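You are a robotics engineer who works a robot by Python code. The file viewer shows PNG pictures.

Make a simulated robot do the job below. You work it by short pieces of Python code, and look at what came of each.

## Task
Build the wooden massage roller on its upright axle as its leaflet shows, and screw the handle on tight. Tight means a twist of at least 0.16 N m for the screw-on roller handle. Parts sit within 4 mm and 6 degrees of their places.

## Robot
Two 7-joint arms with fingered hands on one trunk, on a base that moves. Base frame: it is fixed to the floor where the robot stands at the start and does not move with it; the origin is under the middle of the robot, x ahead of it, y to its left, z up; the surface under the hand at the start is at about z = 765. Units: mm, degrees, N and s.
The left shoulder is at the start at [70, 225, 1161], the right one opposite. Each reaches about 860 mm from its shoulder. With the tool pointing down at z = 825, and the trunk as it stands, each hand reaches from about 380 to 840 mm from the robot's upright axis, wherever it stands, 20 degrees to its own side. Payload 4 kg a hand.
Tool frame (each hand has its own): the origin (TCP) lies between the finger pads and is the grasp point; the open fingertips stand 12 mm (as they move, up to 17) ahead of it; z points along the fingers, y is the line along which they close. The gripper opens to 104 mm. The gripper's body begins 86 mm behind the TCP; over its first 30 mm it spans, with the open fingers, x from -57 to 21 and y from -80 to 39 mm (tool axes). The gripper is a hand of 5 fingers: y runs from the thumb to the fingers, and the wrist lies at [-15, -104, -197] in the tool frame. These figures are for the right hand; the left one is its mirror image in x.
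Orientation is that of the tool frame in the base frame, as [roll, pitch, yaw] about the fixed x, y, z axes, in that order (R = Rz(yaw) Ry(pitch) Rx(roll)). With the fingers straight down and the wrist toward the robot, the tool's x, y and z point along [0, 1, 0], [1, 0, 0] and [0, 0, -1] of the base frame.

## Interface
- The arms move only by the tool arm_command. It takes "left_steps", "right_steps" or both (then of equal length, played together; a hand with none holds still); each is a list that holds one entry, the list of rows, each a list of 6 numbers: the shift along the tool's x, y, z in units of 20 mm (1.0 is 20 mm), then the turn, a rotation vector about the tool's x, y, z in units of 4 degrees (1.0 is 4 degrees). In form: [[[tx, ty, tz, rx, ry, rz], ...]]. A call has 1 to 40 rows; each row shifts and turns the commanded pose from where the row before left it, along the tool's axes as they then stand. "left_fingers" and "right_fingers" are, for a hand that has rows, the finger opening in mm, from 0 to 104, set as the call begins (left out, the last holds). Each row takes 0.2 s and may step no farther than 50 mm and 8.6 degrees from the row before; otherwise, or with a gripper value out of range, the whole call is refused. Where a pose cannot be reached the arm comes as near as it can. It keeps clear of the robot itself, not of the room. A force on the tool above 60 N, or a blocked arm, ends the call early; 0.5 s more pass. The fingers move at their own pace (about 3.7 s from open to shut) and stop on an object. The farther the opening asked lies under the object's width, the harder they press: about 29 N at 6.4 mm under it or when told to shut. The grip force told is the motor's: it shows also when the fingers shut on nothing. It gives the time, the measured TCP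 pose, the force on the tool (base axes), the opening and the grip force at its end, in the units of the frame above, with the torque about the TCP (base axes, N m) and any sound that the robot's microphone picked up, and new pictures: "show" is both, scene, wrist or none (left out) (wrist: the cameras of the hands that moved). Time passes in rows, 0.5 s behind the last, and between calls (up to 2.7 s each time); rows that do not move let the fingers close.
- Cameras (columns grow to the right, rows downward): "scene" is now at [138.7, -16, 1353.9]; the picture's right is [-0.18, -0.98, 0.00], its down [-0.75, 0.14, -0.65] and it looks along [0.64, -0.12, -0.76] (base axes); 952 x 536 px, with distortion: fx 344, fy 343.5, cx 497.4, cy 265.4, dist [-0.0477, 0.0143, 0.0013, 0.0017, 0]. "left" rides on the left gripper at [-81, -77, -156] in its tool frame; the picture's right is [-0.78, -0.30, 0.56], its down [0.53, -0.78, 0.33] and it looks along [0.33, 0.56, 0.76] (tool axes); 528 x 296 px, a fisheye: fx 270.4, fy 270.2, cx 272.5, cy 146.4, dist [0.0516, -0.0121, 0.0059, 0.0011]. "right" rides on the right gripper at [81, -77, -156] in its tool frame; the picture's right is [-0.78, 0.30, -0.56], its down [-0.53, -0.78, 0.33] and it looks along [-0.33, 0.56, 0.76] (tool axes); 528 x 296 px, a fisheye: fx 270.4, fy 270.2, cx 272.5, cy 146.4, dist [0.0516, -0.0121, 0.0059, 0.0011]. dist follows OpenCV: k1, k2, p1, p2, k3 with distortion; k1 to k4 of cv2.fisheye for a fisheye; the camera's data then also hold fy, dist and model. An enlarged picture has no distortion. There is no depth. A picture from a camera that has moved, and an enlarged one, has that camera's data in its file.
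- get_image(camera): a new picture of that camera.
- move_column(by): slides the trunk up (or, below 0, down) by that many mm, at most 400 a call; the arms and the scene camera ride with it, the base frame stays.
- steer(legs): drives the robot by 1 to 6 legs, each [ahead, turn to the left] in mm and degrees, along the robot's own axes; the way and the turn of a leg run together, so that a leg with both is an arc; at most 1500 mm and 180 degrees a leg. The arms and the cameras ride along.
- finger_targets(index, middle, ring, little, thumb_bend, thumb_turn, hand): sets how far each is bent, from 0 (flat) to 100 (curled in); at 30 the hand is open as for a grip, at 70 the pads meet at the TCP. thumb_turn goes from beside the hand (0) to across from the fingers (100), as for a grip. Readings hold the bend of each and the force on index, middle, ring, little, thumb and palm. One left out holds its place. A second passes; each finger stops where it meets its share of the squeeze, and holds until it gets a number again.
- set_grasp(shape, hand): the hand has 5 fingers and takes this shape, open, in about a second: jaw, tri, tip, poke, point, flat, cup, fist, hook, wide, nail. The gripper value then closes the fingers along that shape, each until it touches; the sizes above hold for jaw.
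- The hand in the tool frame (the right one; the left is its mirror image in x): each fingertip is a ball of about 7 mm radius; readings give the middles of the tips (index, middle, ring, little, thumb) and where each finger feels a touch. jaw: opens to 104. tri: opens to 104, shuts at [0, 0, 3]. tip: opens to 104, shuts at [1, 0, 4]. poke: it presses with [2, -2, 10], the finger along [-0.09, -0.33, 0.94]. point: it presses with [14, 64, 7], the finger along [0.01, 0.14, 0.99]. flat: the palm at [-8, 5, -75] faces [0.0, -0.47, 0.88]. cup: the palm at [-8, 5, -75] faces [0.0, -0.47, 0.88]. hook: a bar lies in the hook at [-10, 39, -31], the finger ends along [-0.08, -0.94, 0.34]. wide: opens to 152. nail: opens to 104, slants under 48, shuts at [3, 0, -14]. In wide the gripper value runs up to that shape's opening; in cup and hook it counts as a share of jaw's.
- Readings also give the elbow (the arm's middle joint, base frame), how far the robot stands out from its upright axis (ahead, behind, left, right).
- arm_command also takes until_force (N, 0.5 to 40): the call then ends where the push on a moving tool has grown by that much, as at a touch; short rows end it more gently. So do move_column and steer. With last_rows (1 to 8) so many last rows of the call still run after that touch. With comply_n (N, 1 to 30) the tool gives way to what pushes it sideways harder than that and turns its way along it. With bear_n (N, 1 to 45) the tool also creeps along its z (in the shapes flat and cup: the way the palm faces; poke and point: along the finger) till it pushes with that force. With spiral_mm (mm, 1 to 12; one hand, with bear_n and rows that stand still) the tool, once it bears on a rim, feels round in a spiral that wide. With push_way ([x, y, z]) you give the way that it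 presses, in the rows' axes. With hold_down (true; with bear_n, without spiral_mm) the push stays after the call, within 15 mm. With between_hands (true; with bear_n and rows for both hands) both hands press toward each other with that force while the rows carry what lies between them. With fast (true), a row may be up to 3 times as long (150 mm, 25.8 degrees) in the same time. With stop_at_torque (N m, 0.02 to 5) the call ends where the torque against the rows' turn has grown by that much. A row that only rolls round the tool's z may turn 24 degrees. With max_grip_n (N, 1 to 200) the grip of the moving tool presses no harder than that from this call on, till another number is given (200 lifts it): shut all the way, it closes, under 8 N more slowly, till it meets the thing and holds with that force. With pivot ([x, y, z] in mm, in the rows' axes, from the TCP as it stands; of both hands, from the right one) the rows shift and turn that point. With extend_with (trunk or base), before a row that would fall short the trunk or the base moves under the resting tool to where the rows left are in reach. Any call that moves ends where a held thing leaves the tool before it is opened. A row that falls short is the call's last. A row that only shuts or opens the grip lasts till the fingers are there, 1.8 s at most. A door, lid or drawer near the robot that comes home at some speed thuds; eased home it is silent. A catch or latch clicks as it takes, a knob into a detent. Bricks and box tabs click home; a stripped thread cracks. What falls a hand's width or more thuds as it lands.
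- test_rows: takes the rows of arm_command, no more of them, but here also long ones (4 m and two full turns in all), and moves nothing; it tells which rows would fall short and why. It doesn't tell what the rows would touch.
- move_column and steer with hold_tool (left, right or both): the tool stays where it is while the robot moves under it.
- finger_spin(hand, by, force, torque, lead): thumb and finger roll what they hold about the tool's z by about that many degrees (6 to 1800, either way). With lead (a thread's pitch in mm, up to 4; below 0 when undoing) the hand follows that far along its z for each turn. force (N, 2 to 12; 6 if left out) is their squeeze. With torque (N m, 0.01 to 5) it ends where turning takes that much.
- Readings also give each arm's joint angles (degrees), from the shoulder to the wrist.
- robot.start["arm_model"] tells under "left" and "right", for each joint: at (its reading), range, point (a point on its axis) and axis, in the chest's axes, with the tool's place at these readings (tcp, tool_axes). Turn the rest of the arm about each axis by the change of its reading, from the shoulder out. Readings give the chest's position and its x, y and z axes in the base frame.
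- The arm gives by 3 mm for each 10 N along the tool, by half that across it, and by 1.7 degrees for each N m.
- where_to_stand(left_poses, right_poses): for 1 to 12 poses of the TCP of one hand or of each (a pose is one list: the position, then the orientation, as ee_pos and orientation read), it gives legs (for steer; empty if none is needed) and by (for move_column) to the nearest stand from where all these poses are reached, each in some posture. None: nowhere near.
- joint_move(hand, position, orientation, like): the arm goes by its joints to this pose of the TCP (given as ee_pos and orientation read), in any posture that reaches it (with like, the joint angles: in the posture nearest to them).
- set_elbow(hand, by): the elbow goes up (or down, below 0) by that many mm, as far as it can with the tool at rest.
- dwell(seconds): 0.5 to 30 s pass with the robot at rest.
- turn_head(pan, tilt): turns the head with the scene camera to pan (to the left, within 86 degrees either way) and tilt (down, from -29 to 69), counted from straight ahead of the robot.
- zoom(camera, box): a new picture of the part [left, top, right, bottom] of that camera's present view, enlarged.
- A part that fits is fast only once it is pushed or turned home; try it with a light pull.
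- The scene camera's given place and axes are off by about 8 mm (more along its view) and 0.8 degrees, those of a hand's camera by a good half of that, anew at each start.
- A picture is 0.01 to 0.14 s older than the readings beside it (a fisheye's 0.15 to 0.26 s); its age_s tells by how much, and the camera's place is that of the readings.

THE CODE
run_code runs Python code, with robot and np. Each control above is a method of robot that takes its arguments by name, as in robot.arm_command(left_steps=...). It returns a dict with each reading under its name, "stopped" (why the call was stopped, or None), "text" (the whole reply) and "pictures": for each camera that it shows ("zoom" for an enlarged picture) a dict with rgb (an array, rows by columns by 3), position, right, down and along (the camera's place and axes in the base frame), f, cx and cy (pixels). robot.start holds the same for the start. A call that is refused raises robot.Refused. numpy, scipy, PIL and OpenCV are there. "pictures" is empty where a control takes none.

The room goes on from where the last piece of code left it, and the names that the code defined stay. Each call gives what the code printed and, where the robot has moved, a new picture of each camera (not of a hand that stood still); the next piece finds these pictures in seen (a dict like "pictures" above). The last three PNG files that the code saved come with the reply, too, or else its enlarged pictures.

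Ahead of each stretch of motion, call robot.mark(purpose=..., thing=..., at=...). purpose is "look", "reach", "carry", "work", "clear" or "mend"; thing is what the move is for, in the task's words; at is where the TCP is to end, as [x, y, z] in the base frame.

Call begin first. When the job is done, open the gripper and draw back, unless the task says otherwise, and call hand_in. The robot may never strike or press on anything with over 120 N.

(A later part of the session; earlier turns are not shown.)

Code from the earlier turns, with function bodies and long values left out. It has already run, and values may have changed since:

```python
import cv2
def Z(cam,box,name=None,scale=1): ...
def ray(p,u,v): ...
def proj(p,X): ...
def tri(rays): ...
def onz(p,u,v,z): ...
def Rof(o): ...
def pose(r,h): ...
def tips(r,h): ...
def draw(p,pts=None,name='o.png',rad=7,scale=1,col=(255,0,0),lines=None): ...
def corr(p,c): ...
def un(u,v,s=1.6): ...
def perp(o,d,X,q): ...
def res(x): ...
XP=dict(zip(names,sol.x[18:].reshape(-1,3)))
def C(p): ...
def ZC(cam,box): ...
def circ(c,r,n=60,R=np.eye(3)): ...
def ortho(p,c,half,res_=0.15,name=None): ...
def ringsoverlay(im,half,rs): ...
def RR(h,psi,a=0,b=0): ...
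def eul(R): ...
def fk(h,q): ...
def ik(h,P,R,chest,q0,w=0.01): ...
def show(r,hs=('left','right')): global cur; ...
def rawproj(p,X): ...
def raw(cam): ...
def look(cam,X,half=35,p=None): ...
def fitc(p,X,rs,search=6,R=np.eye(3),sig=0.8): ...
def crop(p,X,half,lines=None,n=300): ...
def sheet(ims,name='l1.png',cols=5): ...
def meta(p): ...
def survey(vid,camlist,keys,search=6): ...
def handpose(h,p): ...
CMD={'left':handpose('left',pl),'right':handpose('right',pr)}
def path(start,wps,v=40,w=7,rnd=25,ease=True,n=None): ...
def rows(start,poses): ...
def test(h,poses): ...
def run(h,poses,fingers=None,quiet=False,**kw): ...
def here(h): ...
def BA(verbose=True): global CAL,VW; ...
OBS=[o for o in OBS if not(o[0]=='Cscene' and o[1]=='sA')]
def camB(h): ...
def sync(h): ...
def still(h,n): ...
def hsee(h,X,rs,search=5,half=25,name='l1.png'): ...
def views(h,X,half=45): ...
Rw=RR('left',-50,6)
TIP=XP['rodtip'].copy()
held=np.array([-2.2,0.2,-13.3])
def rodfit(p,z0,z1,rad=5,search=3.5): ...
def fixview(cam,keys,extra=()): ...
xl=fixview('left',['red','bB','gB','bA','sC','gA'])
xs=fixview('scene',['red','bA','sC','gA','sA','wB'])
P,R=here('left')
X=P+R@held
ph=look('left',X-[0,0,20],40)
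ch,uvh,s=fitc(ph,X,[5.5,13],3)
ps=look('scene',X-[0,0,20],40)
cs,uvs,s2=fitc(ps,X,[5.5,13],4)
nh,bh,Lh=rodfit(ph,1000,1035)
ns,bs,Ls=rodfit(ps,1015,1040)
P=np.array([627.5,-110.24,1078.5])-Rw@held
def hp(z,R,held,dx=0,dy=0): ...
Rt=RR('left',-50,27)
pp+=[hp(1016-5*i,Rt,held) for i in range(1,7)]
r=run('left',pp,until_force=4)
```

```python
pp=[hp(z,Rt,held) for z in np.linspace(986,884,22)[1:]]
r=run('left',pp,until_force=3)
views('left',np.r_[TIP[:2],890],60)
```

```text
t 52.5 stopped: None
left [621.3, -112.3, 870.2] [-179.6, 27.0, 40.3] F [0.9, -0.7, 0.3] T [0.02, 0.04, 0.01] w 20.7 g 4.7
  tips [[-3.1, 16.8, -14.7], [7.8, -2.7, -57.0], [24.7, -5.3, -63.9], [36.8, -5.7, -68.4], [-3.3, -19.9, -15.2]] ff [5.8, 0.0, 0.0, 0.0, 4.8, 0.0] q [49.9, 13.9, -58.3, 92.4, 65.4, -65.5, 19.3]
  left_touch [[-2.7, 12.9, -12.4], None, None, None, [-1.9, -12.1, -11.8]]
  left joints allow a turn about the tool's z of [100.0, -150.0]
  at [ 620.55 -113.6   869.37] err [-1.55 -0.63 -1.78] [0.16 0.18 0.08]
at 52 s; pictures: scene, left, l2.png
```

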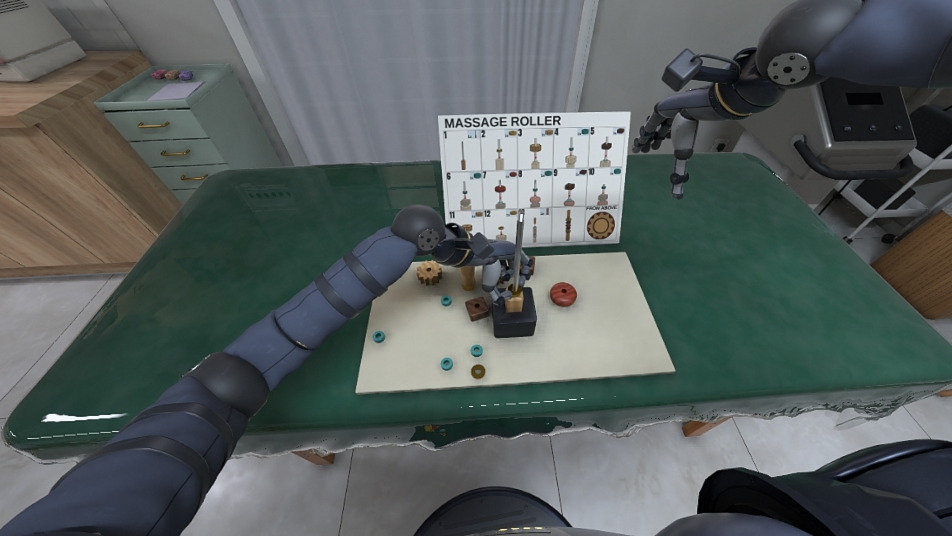

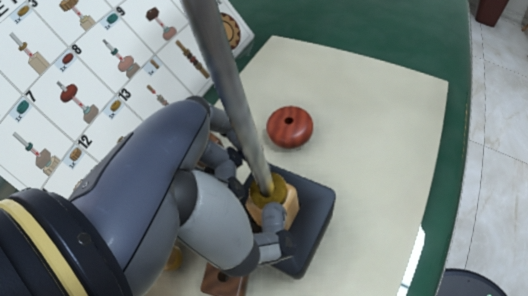

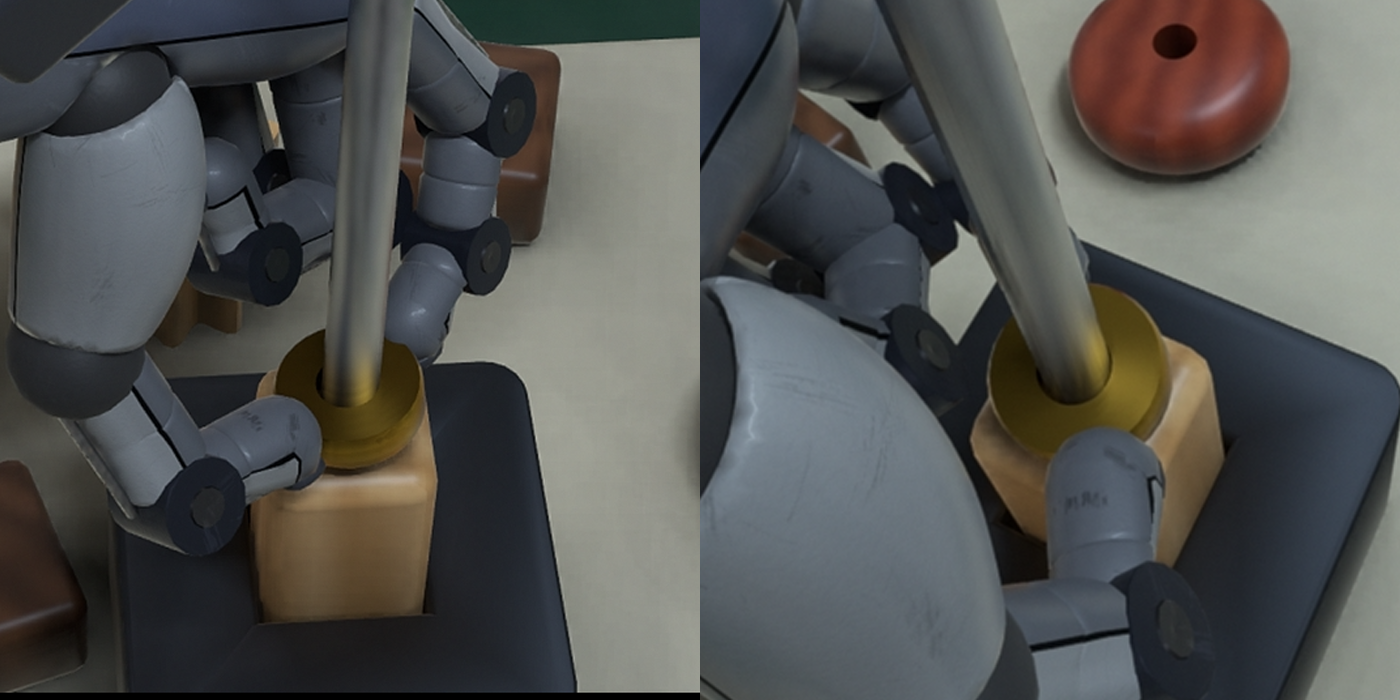

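```python
def side(h,psi):
    s=1 if h=='left' else -1
    return s*np.array([-np.sin(np.radians(psi)),np.cos(np.radians(psi)),0])
P,R=CMD['left']
Rg=RR('left',-35,23)
E=np.array([735,20,925.])
robot.mark(purpose='clear',thing='brass washer',at=list(E))
pp=[(P-[0,0,1.5],R)]*3
pp+=path(pp[-1],[(P+side('left',-50)*30+[0,0,45],R),(E,Rg)],v=36,rnd=20)
r=run('left',pp,fingers=40)
robot.mark(purpose='reach',thing='ribbed roller',at=list(XP['gA']-[0,0,4]))
r=robot.set_grasp(shape='tip',hand='left');show(r,'left')
def topview(cam,X,half=36,ang=None,sq=None,teeth=False):
    p=look(cam,X,half*1.3);im=ortho(p,X,half,half/200);n=im.shape[0];s=n/2/half
    def px(v): return (int((n/2-.5-v[1]*s)*16),int((n/2-.5-v[0]*s)*16))
    if ang is not None:
        if teeth:
            for k in range(12):
                a=np.radians(ang+30*k);u=np.array([np.cos(a),np.sin(a)]);cv2.line(im,px(u*18),px(u*30),(255,0,0),1,cv2.LINE_AA,4)
        else:
            cs=[sq*2**.5*np.array([np.cos(np.radians(ang+45+90*k)),np.sin(np.radians(ang+45+90*k))]) for k in range(5)]
            for a,b in zip(cs,cs[1:]): cv2.line(im,px(a),px(b),(255,255,0),1,cv2.LINE_AA,4)
    return im
sheet([topview('scene',XP['gA'],36,10,teeth=True),topview('left',XP['gA'],36,10,teeth=True),topview('scene',XP['bA'],36,12,20),topview('right',XP['bB'],36,-19.5,20),topview('scene',np.r_[TIP[:2],869],36,-5.4,14),topview('right',XP['gB'],36,-7.5,teeth=True)],cols=3)
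```

```text
t 55.0 stopped: None
left [734.1, 22.0, 923.7] [-180.0, 23.0, 55.1] F [-0.1, 0.4, 0.6] T [0.02, 0.0, 0.01] w 40.6 g 0.0
  tips [[-1.9, 27.7, -13.0], [8.2, -4.8, -47.3], [25.2, -6.9, -54.8], [36.6, -7.6, -61.6], [-2.7, -27.5, -15.2]] ff [0.0, 0.0, 0.0, 0.1, 0.0, 0.0] q [57.0, 25.8, -50.0, 87.8, 69.6, -68.7, 18.4]
  left joints allow a turn about the tool's z of [90.0, -140.0]
  at [732.83  22.79 924.89] err [-2.17  2.79 -0.11] [ 0.04 -0.08  0.07]
t 55.9 stopped: None
left [734.2, 22.2, 923.6] [179.9, 22.9, 55.1] F [0.4, -0.2, 0.1] T [0.01, -0.02, 0.02] w 93.7 g 0.1
  tips [[-0.1, 54.7, 4.3], [8.2, -4.8, -47.3], [25.2, -6.9, -54.8], [36.6, -7.6, -61.6], [-1.9, -58.4, 1.6]] ff [0.0, 0.0, 0.0, 0.0, 0.0, 0.0] q [57.0, 25.8, -50.0, 87.8, 69.6, -68.7, 18.3]
at 56 s; pictures: scene, left, l1.png
```

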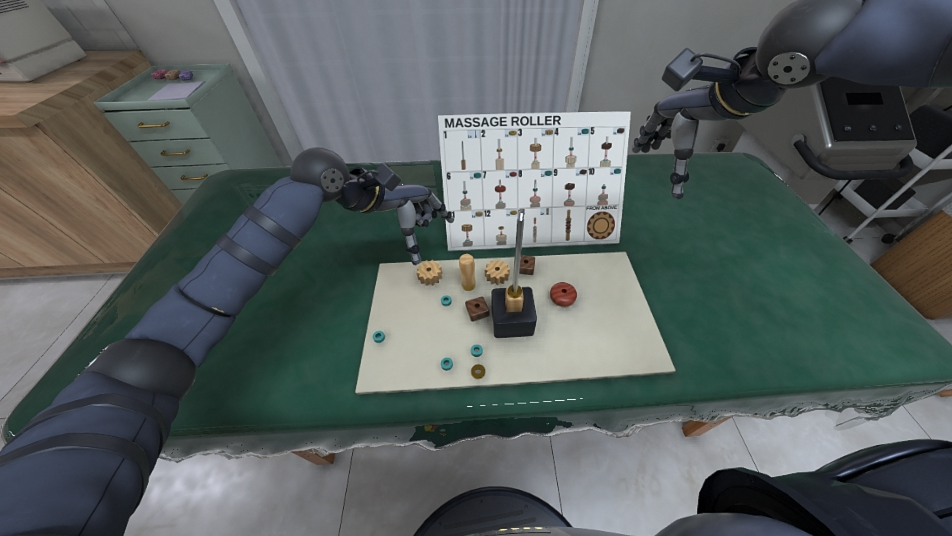

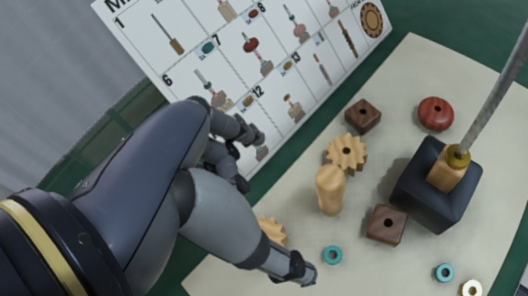

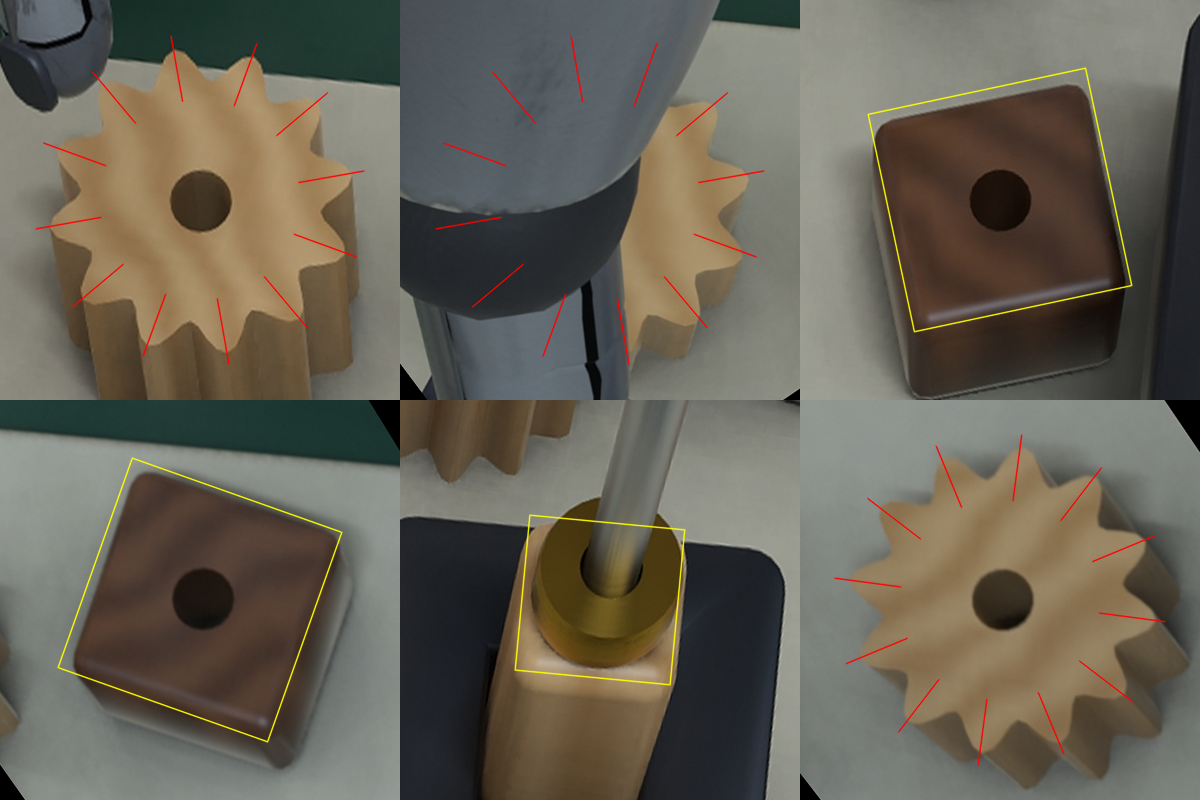

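```python
new=survey('D',['left','scene','right'],['wB','sC','sD','gB','bA','bB','red'],4)
CMD['left']=(here('left')[0],CMD['left'][1])
tcT=np.array([-0.3,-0.5,3.4])
G=XP['gA']-[0,0,9]-Rg@tcT
pp=path(CMD['left'],[(G+[0,0,50],Rg),(G,Rg)],v=32,rnd=25);pp+=[pp[-1]]*2
r=run('left',pp,fingers=68)
c=hsee('left',XP['gA'],[5.5],half=40,name='l3.png')
views('left',XP['gA'],60)
```

```text
0 left wB [-1.9  0.4  0. ] 3.28
1 left sC [-1.85  0.35  0.  ] 2.67
2 left sD [-1.25  0.5   0.  ] 2.05
3 left gB [-1.2 -0.1  0. ] 2.46
4 left bA [-1.45  0.2   0.  ] 2.61
5 left bB [-1.25 -0.35  0.  ] 2.15
6 left red [-1.6 -0.5  0. ] 2.37
7 scene wB [-0.15 -0.15  0.  ] 1.83
8 scene sC [-0.15 -0.1   0.  ] 1.76
9 scene sD [-0.15 -0.15  0.  ] 1.79
10 scene gB [-0.2 -0.1  0. ] 2.36
11 scene bA [-0.15 -0.1   0.  ] 2.21
12 scene bB [-0.2  -0.05  0.  ] 2.17
13 scene red [-0.1 -0.1  0. ] 2.32
14 right sD [-0.3  -0.55  0.  ] 1.82
15 right gB [ 0.05 -0.45  0.  ] 2.19
16 right bA [-0.2  -0.45  0.  ] 1.69
17 right bB [ 0.15 -0.55  0.  ] 1.7
18 right red [ 0.05 -0.85  0.  ] 1.79
t 58.0 stopped: None
left [767.2, 47.1, 793.1] [-179.9, 22.9, 55.1] F [0.3, 0.0, 0.5] T [0.02, -0.02, -0.01] w 70.2 g 0.1
  tips [[-0.1, 41.9, 4.4], [8.2, -4.8, -47.3], [25.2, -6.9, -54.8], [35.8, -8.2, -62.0], [0.0, -42.2, 3.5]] ff [0.0, 0.1, 0.0, 0.0, 0.0, 0.0] q [49.0, 21.8, -50.3, 68.7, 71.5, -56.9, -1.7]
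  left_mean force [0.28, -0.38, 0.28]
  right_mean force [0.16, -0.24, -0.01]
  left joints allow a turn about the tool's z of [50.0, -120.0]
  at [768.38  48.12 792.01] err [ 1.31 -0.72 -1.06] [-0.02 -0.14  0.18]
seen [765.45  47.77 799.05] 2.35 in tool [-4.56 -2.19 -5.72]
at 58 s; pictures: scene, left, l1.png, l3.png, l2.png
```

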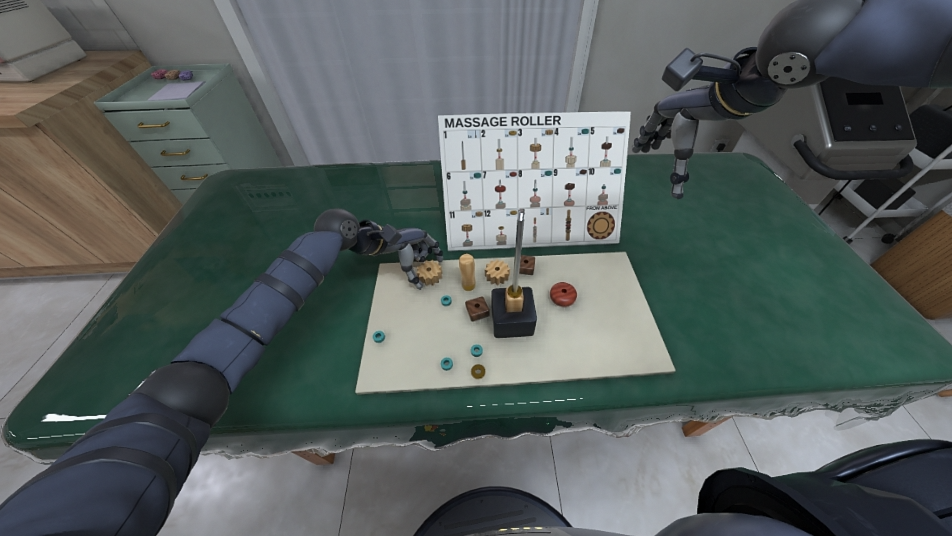

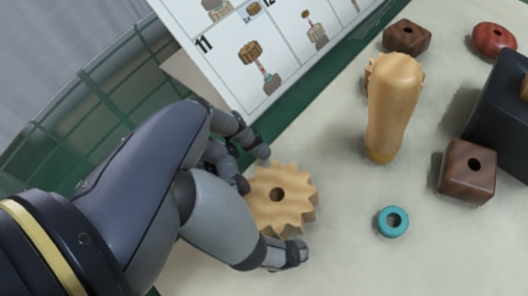

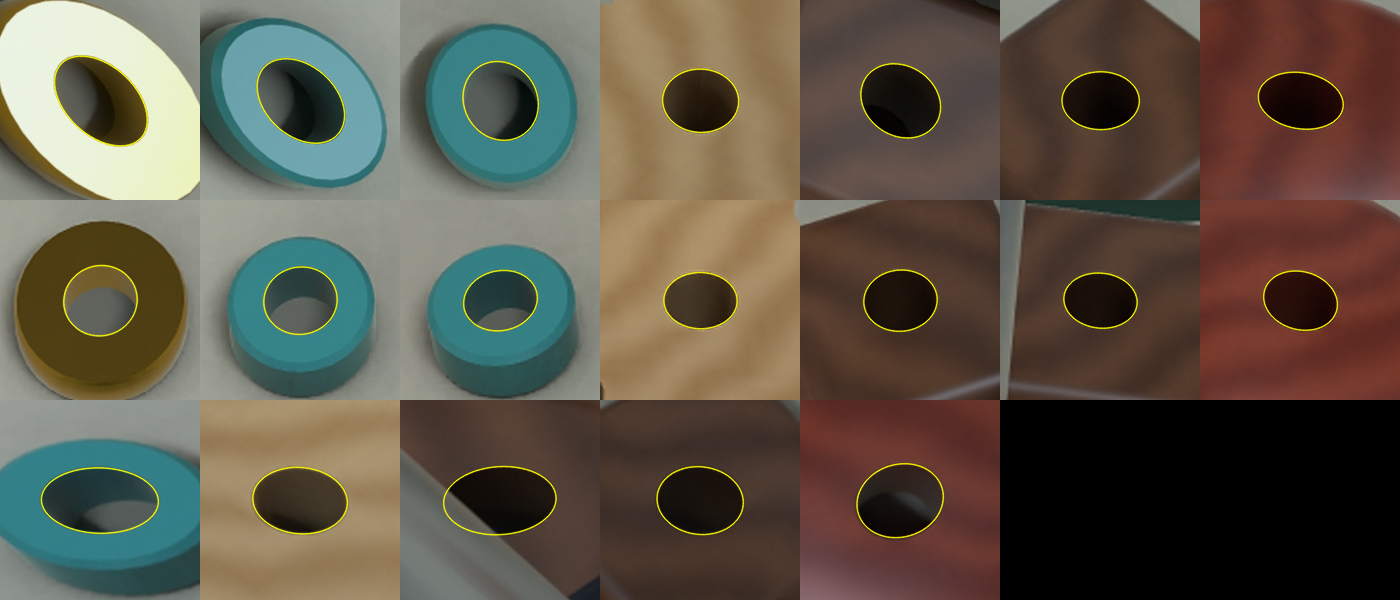

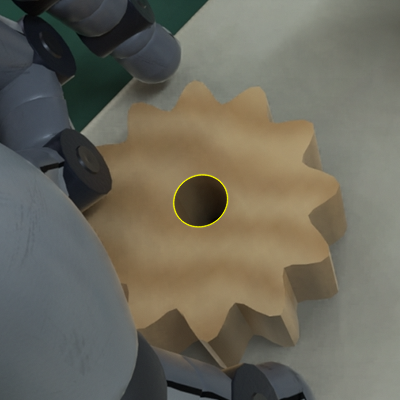

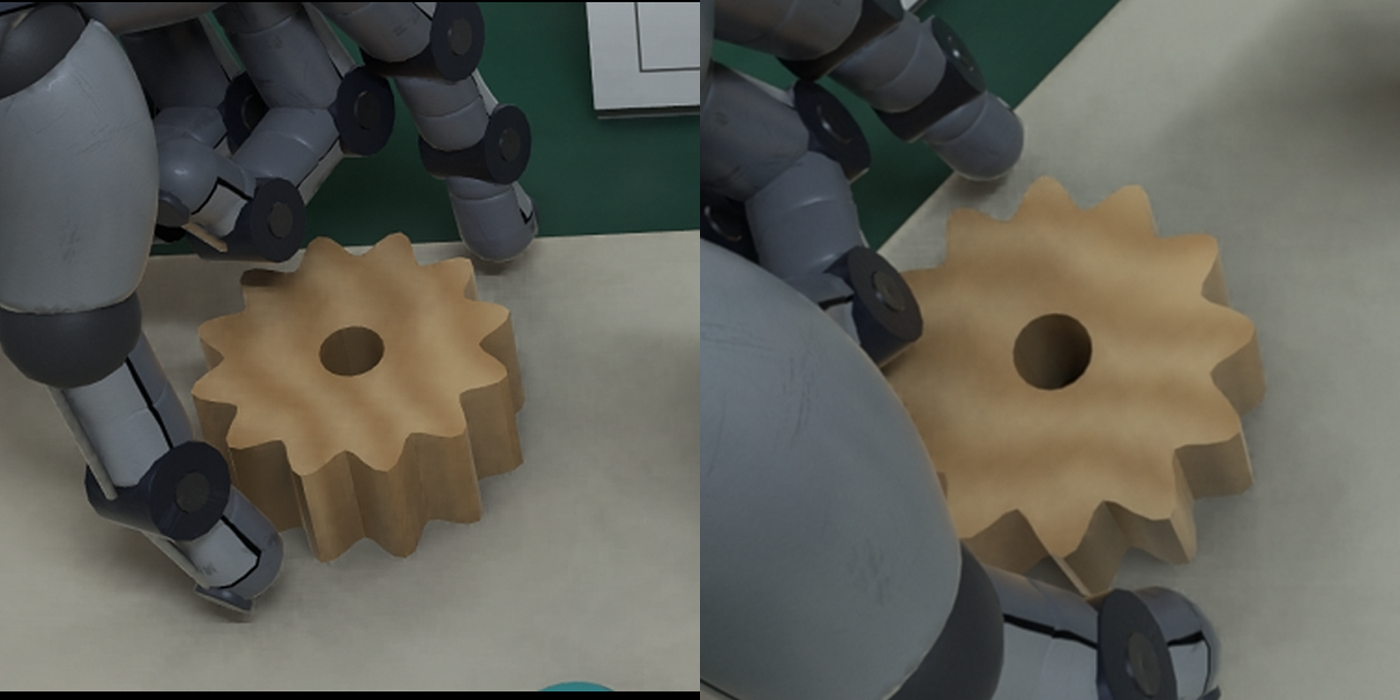

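```python
OBS+=[o for i,o in enumerate(new) if i!=16]
HND=[look('left',[722,-34,820],70),look('scene',[722,-34,820],70)]
OBS+=survey('E',['left'],['sD','gA','bA','bB','red'],4)
G=c-[0,0,8.5]-Rg@np.array([-0.2,-0.8,3.6]);print(G-CMD['left'][0])
r=run('left',[(G,Rg)]*6,fingers=0,max_grip_n=8)
c=hsee('left',XP['gA'],[5.5],half=40,name='l3.png')
views('left',XP['gA'],50)
```

```text
0 left sD [-0.45 -0.15  0.  ] 2.32
1 left gA [-0.35 -0.05  0.  ] 2.57
2 left bA [-0.4 -0.3  0. ] 3.03
3 left bB [-0.2 -0.5  0. ] 2.28
4 left red [-0.2  -0.65  0.  ] 2.32
[-1.37  0.49  1.78]
t 59.7 stopped: None
left [768.8, 47.6, 793.8] [180.0, 22.9, 55.1] F [0.6, 0.3, 0.6] T [0.01, -0.01, -0.01] w 48.2 g 8.0
  tips [[0.6, 29.4, 4.3], [7.6, -3.2, -51.0], [24.8, -6.2, -59.2], [35.4, -7.9, -64.8], [0.0, -35.3, 3.9]] ff [7.5, 0.1, 0.0, 0.1, 7.6, 0.0] q [49.0, 22.1, -50.2, 69.2, 71.4, -57.2, -1.3]
  left_mean force [0.01, 0.17, 0.07]
  left_touch [[-0.2, 23.0, 3.1], None, None, None, [1.1, -28.7, 2.2]]
  right_mean force [0.0, -0.07, -0.01]
  left joints allow a turn about the tool's z of [50.0, -120.0]
  at [767.33  47.85 794.01] err [ 0.31 -0.76  0.23] [-0.04 -0.14  0.08]
seen [765.75  46.92 799.05] 2.32 in tool [-3.51 -0.75 -3.98]
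at 60 s; pictures: scene, left, l1.png, l3.png, l2.png
```

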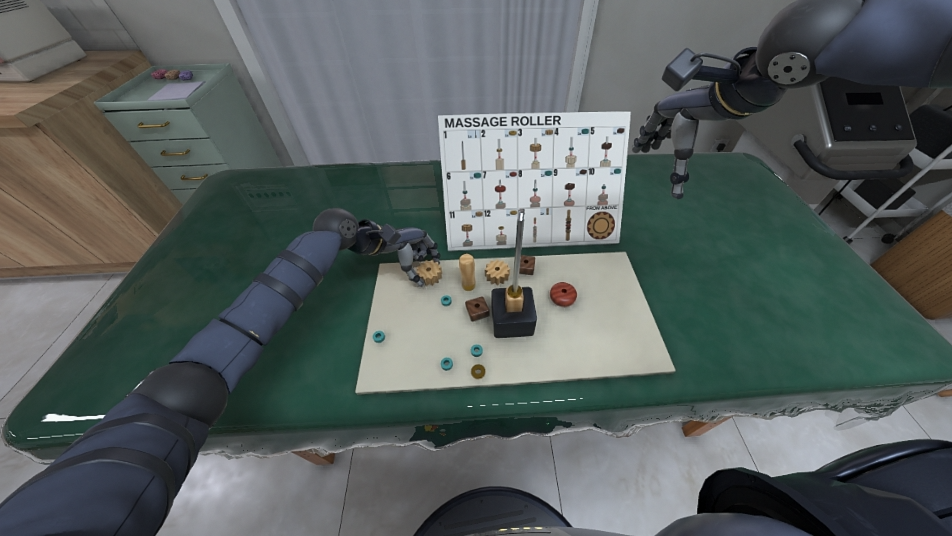

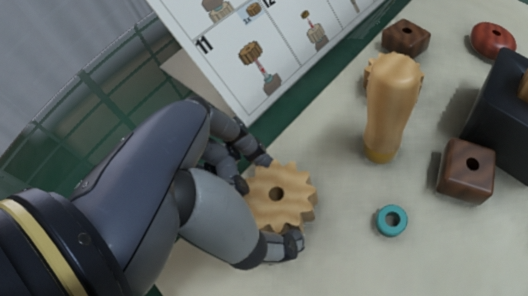

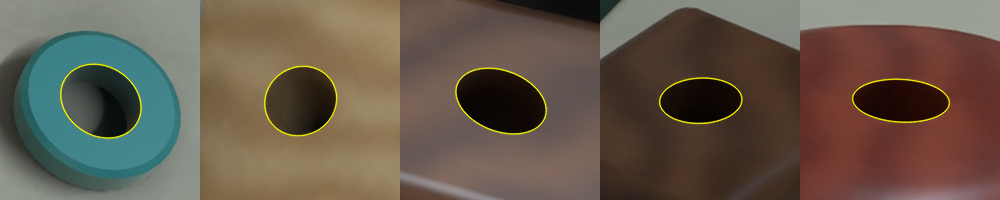

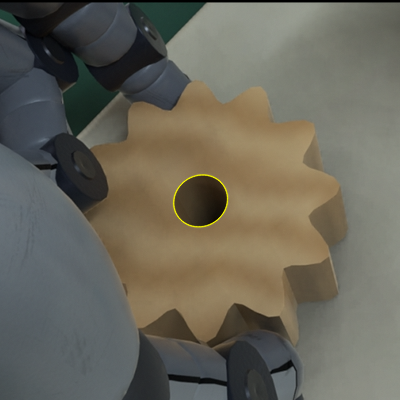

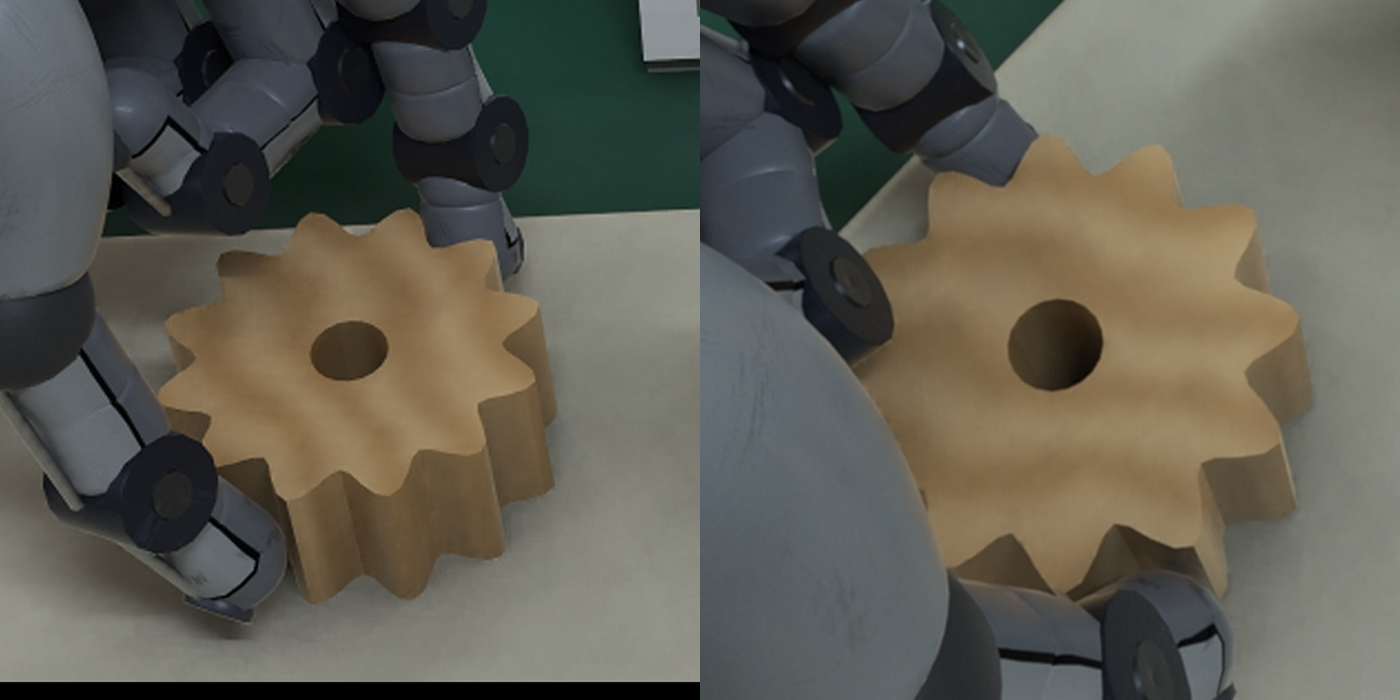

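```python
def inhand(h,c): 
    P,R=here(h);return R.T@(c-P)
def carry(h,Rn,held,ht,thing,lift=(0,0,90),gap=8,v=38,appr=None):
    H=hp(TIP[2]+ht+gap,Rn,held)[0];P,R=CMD[h]
    robot.mark(purpose='carry',thing=thing,at=list(H))
    d=(P+lift-H)[:2] if appr is None else np.array(appr,float);L=np.linalg.norm(d);d=np.r_[d/L,0]
    pp=[(P+[0,0,3],R),(P+[0,0,10],R)]
    pp+=path(pp[-1],[(P+lift,R),(H+d*np.clip(L,70,100)+[0,0,10],Rn),(H+d*12+[0,0,12],Rn),(H,Rn)],v=v,rnd=24)
    pp+=[pp[-1]]*2
    t=robot.test_rows(**{h+'_steps':[rows(CMD[h],pp)]})['text']
    if not t.startswith('every row'): print(t);return None
    return run(h,pp)
def align(h,held,rs,ht,keys,outer=None):
    P,R=here(h);X=P+R@held
    ph=look(h,X-[0,0,20],48);ch,uvh,s=fitc(ph,X,rs,4)
    ps=look('scene',X-[0,0,25],50);cs,uvs,s2=fitc(ps,X,rs,5)
    xl=fixview(h,keys) if keys else np.zeros(6)
    T,e=tri([ray(corr(C(ph),xl),*uvh),ray(C(ps),*uvs)])
    ns,bs,Ls=rodfit(ps,1010,1040)
    ph2=look(h,np.r_[TIP[:2],970],60);zz=(960,1000) if ht<15 else (930,975)
    nh,bh,Lh=rodfit(ph2,max(zz[0],STACK+25),max(zz[1],STACK+40))
    off=np.linalg.solve(np.array([nh[:2],ns[:2]]),[(ch-TIP)@nh-bh,(cs-TIP)@ns-bs])
    print('hand',ch-TIP,round(s,2),'scene',cs-TIP,round(s2,2));print('tri',T-TIP,e);print('rod lat',nh,round(bh,2),ns,round(bs,2),'lateral offset',off)
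    o=outer or rs[-1]
    sheet([crop(ph,X-[0,0,12],38,[circ(ch,5.5),circ(ch,o),circ(ch-[0,0,ht],o)]+Lh,700),crop(ps,X-[0,0,18],40,[circ(cs,5.5),circ(cs,o),circ(cs-[0,0,ht],o),circ(TIP,3),circ(TIP-[0,0,16],4)]+Ls,700)])
    return T,off
STACK=879
held=inhand('left',c);Rn=RR('left',-49.5,23)
r=carry('left',Rn,held,24,'ribbed roller',lift=(-5,0,100))
T,off=align('left',held,[5.5],24,['red','bB','sC','bA'],27)
```

```text
t 63.4 stopped: None
left [627.0, -111.4, 1090.6] [-179.9, 22.9, 40.8] F [-0.1, 0.1, 0.2] T [0.0, 0.02, -0.01] w 47.3 g 8.0
  tips [[0.6, 29.4, 4.3], [8.1, -1.6, -59.7], [25.4, -3.7, -66.4], [36.5, -5.4, -69.5], [0.0, -35.3, 3.9]] ff [8.1, 0.1, 0.0, 0.0, 8.1, 0.0] q [75.2, 9.8, -51.6, 93.9, 76.6, -83.1, 33.1]
  left_mean force [-0.01, 0.11, -0.44]
  left_touch [[-0.3, 23.7, 3.3], None, None, None, [0.5, -29.3, 3.0]]
  right_mean force [-0.12, 0.25, 0.27]
  left joints allow a turn about the tool's z of [100.0, -130.0]
  at [ 627.2  -112.54 1087.75] err [ 0.1  -2.56 -2.67] [0.08 0.08 0.23]
left red [ 0.75 -1.4   0.  ] 0.67
left bB [ 0.95 -3.35  0.  ] 0.25
left bA [-0.95 -1.15  0.  ] 1.9
view corr [-0.73  0.34 -0.18 -0.03 -0.05  0.03] 0.953423630412823
hand [ 0.6  -2.47 29.33] 2.01 scene [ 4.9  -2.17 29.33] 2.0
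tri [-0.03 -0.69 33.18] [0.1, 0.1]
rod lat [0.64 0.77 0.  ] -1.3 [0.26 0.96 0.  ] -0.25 lateral offset [ 0.51 -0.71]
at 63 s; pictures: scene, left, l1.png
```

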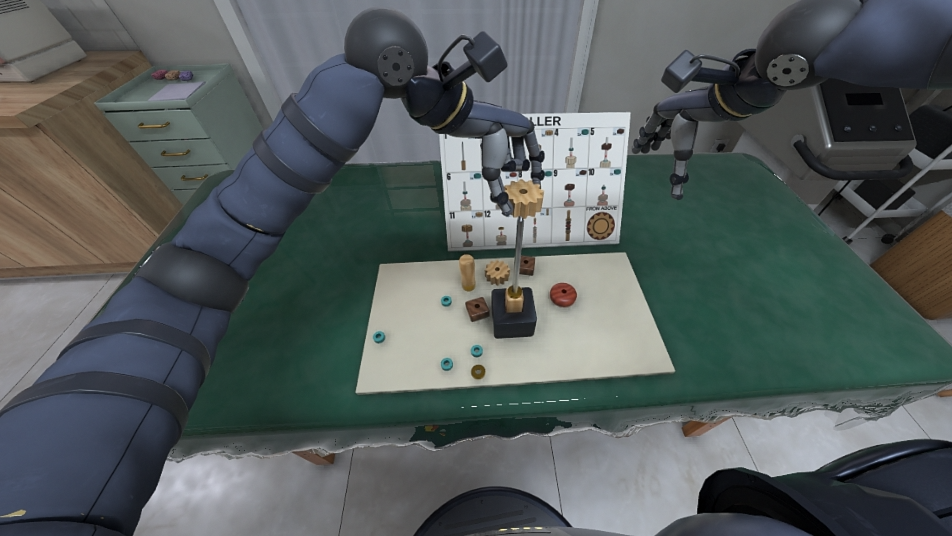

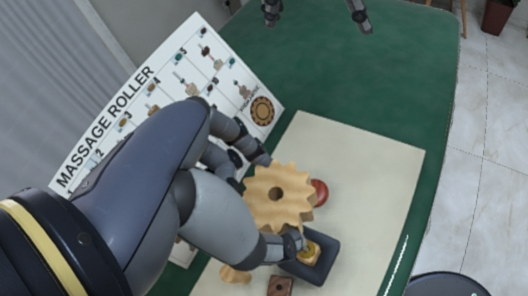

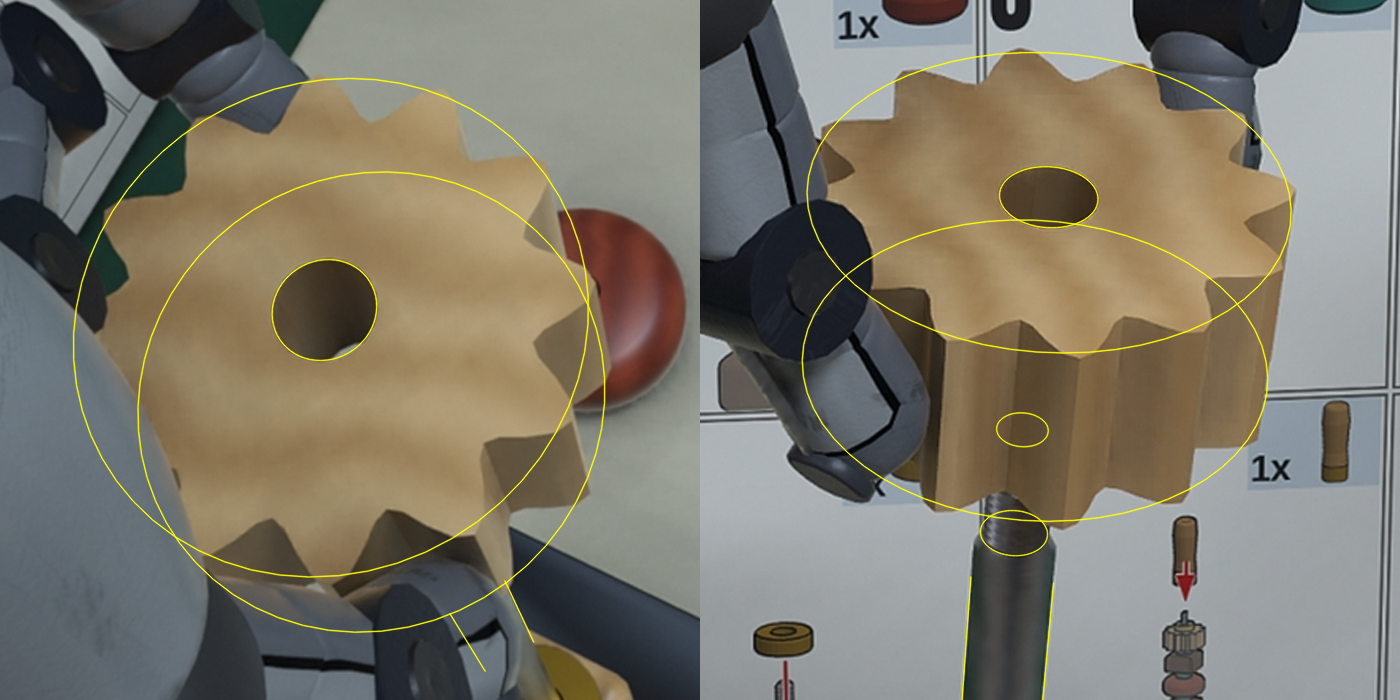

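```python
def slide(h,T,held,ztop,psi,a0,a1=None,f=3.5,psi1=None):
    Rn=RR(h,psi,a0);CMD[h]=(np.array(T)-Rn@held,Rn);a1=a0 if a1 is None else a1;psi1=psi if psi1 is None else psi1
    robot.mark(purpose='carry',thing=THING,at=list(hp(ztop,RR(h,psi1,a1),held)[0]))
    z0=T[2]-4;n=min(37,int(np.ceil((z0-ztop)/5)))
    zs=np.r_[T[2]-1.5,np.linspace(z0,ztop+2,n+1),ztop];pp=[]
    for z in zs:
        a=np.interp(z,[TIP[2]-52,TIP[2]-20],[a1,a0]);ps=np.interp(z,[max(ztop,z0-60),z0],[psi1,psi])
        pp.append(hp(z,RR(h,ps,a),held))
    r=run(h,pp,until_force=f)
    if r['stopped']:
        P,R=here(h);k=np.argmin([np.linalg.norm(q[0]-P) for q in pp]);CMD[h]=(P,pp[k][1])
    P,R=here(h);print('part top now',P+R@held);return r
THING='ribbed roller'
r=slide('left',TIP+[0.3,-0.55,33],held,903,-49.5,23)
views('left',np.r_[TIP[:2],900],60)
```

```text
t 71.7 stopped: None
left [627.0, -111.2, 896.2] [-179.9, 22.9, 40.7] F [-0.7, 0.7, -0.3] T [0.01, -0.04, -0.01] w 47.5 g 8.0
  tips [[-0.6, 29.2, 4.1], [8.1, -1.6, -59.7], [25.4, -3.7, -66.4], [36.5, -5.4, -69.5], [1.7, -35.1, 2.5]] ff [7.5, 0.0, 0.0, 0.0, 7.6, 0.0] q [54.7, 14.5, -60.6, 95.0, 64.0, -67.0, 23.7]
  left_touch [[-0.9, 24.2, 3.8], None, None, None, [1.5, -29.3, 3.0]]
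  left joints allow a turn about the tool's z of [110.0, -150.0]
  at [ 626.44 -111.23  896.06] err [-0.67 -1.24 -1.91] [0.03 0.03 0.2 ]
part top now [ 624.69 -111.75  901.09]
at 72 s; pictures: scene, left, l2.png
```

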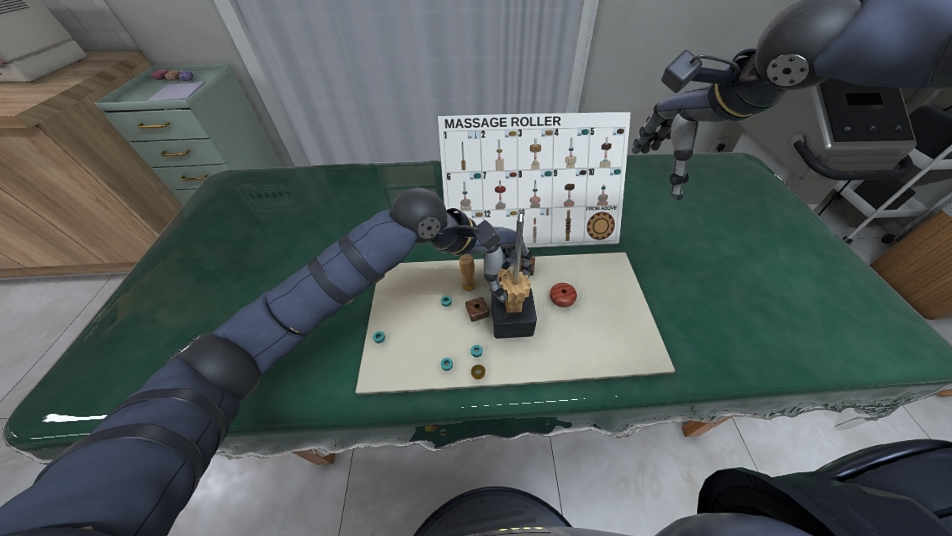

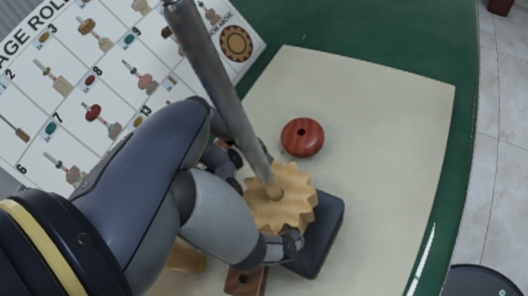

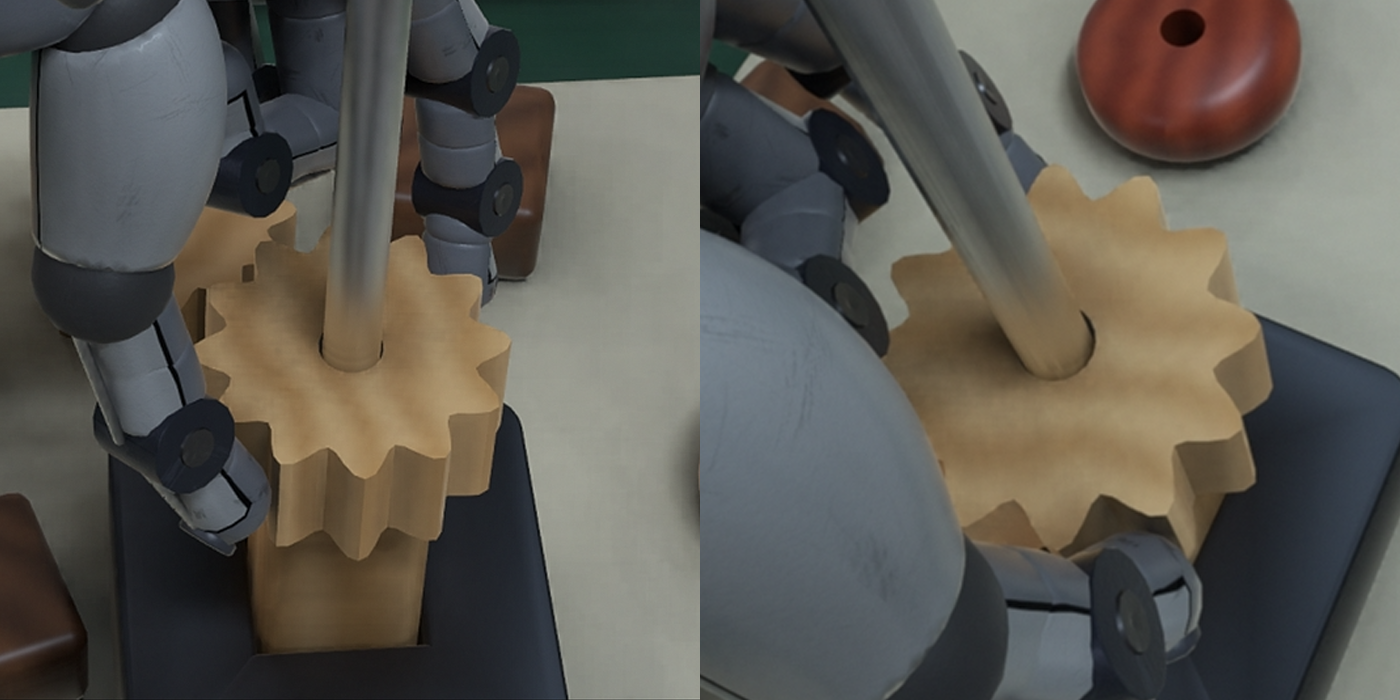

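```python
def release(h,psi,opening,wps,nstill=3,dz=0,v=38):
    P,R=CMD[h];P=P-[0,0,dz]
    robot.mark(purpose='clear',thing=THING,at=list(wps[-1][0]))
    pp=[(P,R)]*nstill+path((P,R),wps,v=v,rnd=20)
    return run(h,pp,fingers=opening)
BZ=775.2
P,R=CMD['left'];Rs=RR('left',-8,21)
G=np.r_[XP['sD'][:2],BZ+10.3]-Rs@tcT
r=release('left',-49.5,66,[(P+side('left',-49.5)*42+[0,0,25],R),(G+[0,0,105],Rs)],dz=0.7)
THING='teal spacer';robot.mark(purpose='reach',thing=THING,at=list(G))
sync('left')
pp=path(CMD['left'],[(G+[0,0,5],Rs)],v=25);pp+=[pp[-1]]*2
r=run('left',pp,fingers=33)
c=hsee('left',XP['sD'],[5.5],half=30,name='l3.png')
views('left',XP['sD'],50)
sheet([topview('scene',np.r_[TIP[:2],902],36,-5,teeth=True),crop(look('scene',np.r_[TIP[:2],890],50),np.r_[TIP[:2],890],50,None,400),crop(look('right',np.r_[TIP[:2],890],50),np.r_[TIP[:2],890],70,None,400)])
```

```text
t 75.6 stopped: None
left [690.8, 18.8, 892.4] [-179.8, 21.1, 82.5] F [0.1, -0.4, -0.3] T [-0.03, -0.01, 0.0] w 65.5 g 0.1
  tips [[-0.9, 39.8, 4.0], [7.5, -2.8, -47.1], [25.6, -6.6, -55.8], [37.5, -8.1, -61.7], [-0.2, -40.7, 2.7]] ff [0.1, 0.0, 0.0, 0.0, 0.0, 0.0] q [48.9, 29.2, -55.3, 109.0, 38.4, -73.4, 61.9]
  left joints allow a turn about the tool's z of [210.0, -120.0]
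  at [690.98  19.8  890.64] err [-0.16  1.16 -2.93] [ 0.15 -0.01  0.37]
t 77.3 stopped: None
left [692.2, 19.0, 793.6] [-179.8, 20.9, 82.2] F [0.2, 0.2, -0.7] T [0.01, -0.01, -0.02] w 31.6 g 0.0
  tips [[0.4, 22.7, 3.8], [9.1, -2.8, -46.6], [25.2, -7.7, -54.7], [36.4, -8.0, -62.5], [0.3, -24.3, 3.5]] ff [0.0, 0.0, 0.0, 0.0, 0.0, 0.1] q [40.8, 28.8, -59.6, 101.3, 30.8, -60.7, 60.5]
  left_mean force [0.03, -0.35, 0.42]
  right_mean force [-0.41, 0.0, 0.0]
  left joints allow a turn about the tool's z of [190.0, -140.0]
  at [689.44  18.6  794.47] err [-1.7  -0.04  0.91] [0.09 0.17 0.21]
seen [689.44  16.53 785.03] 1.65 in tool [1.45 0.3  9.55]
at 77 s; pictures: scene, left, l3.png, l2.png, l1.png
```

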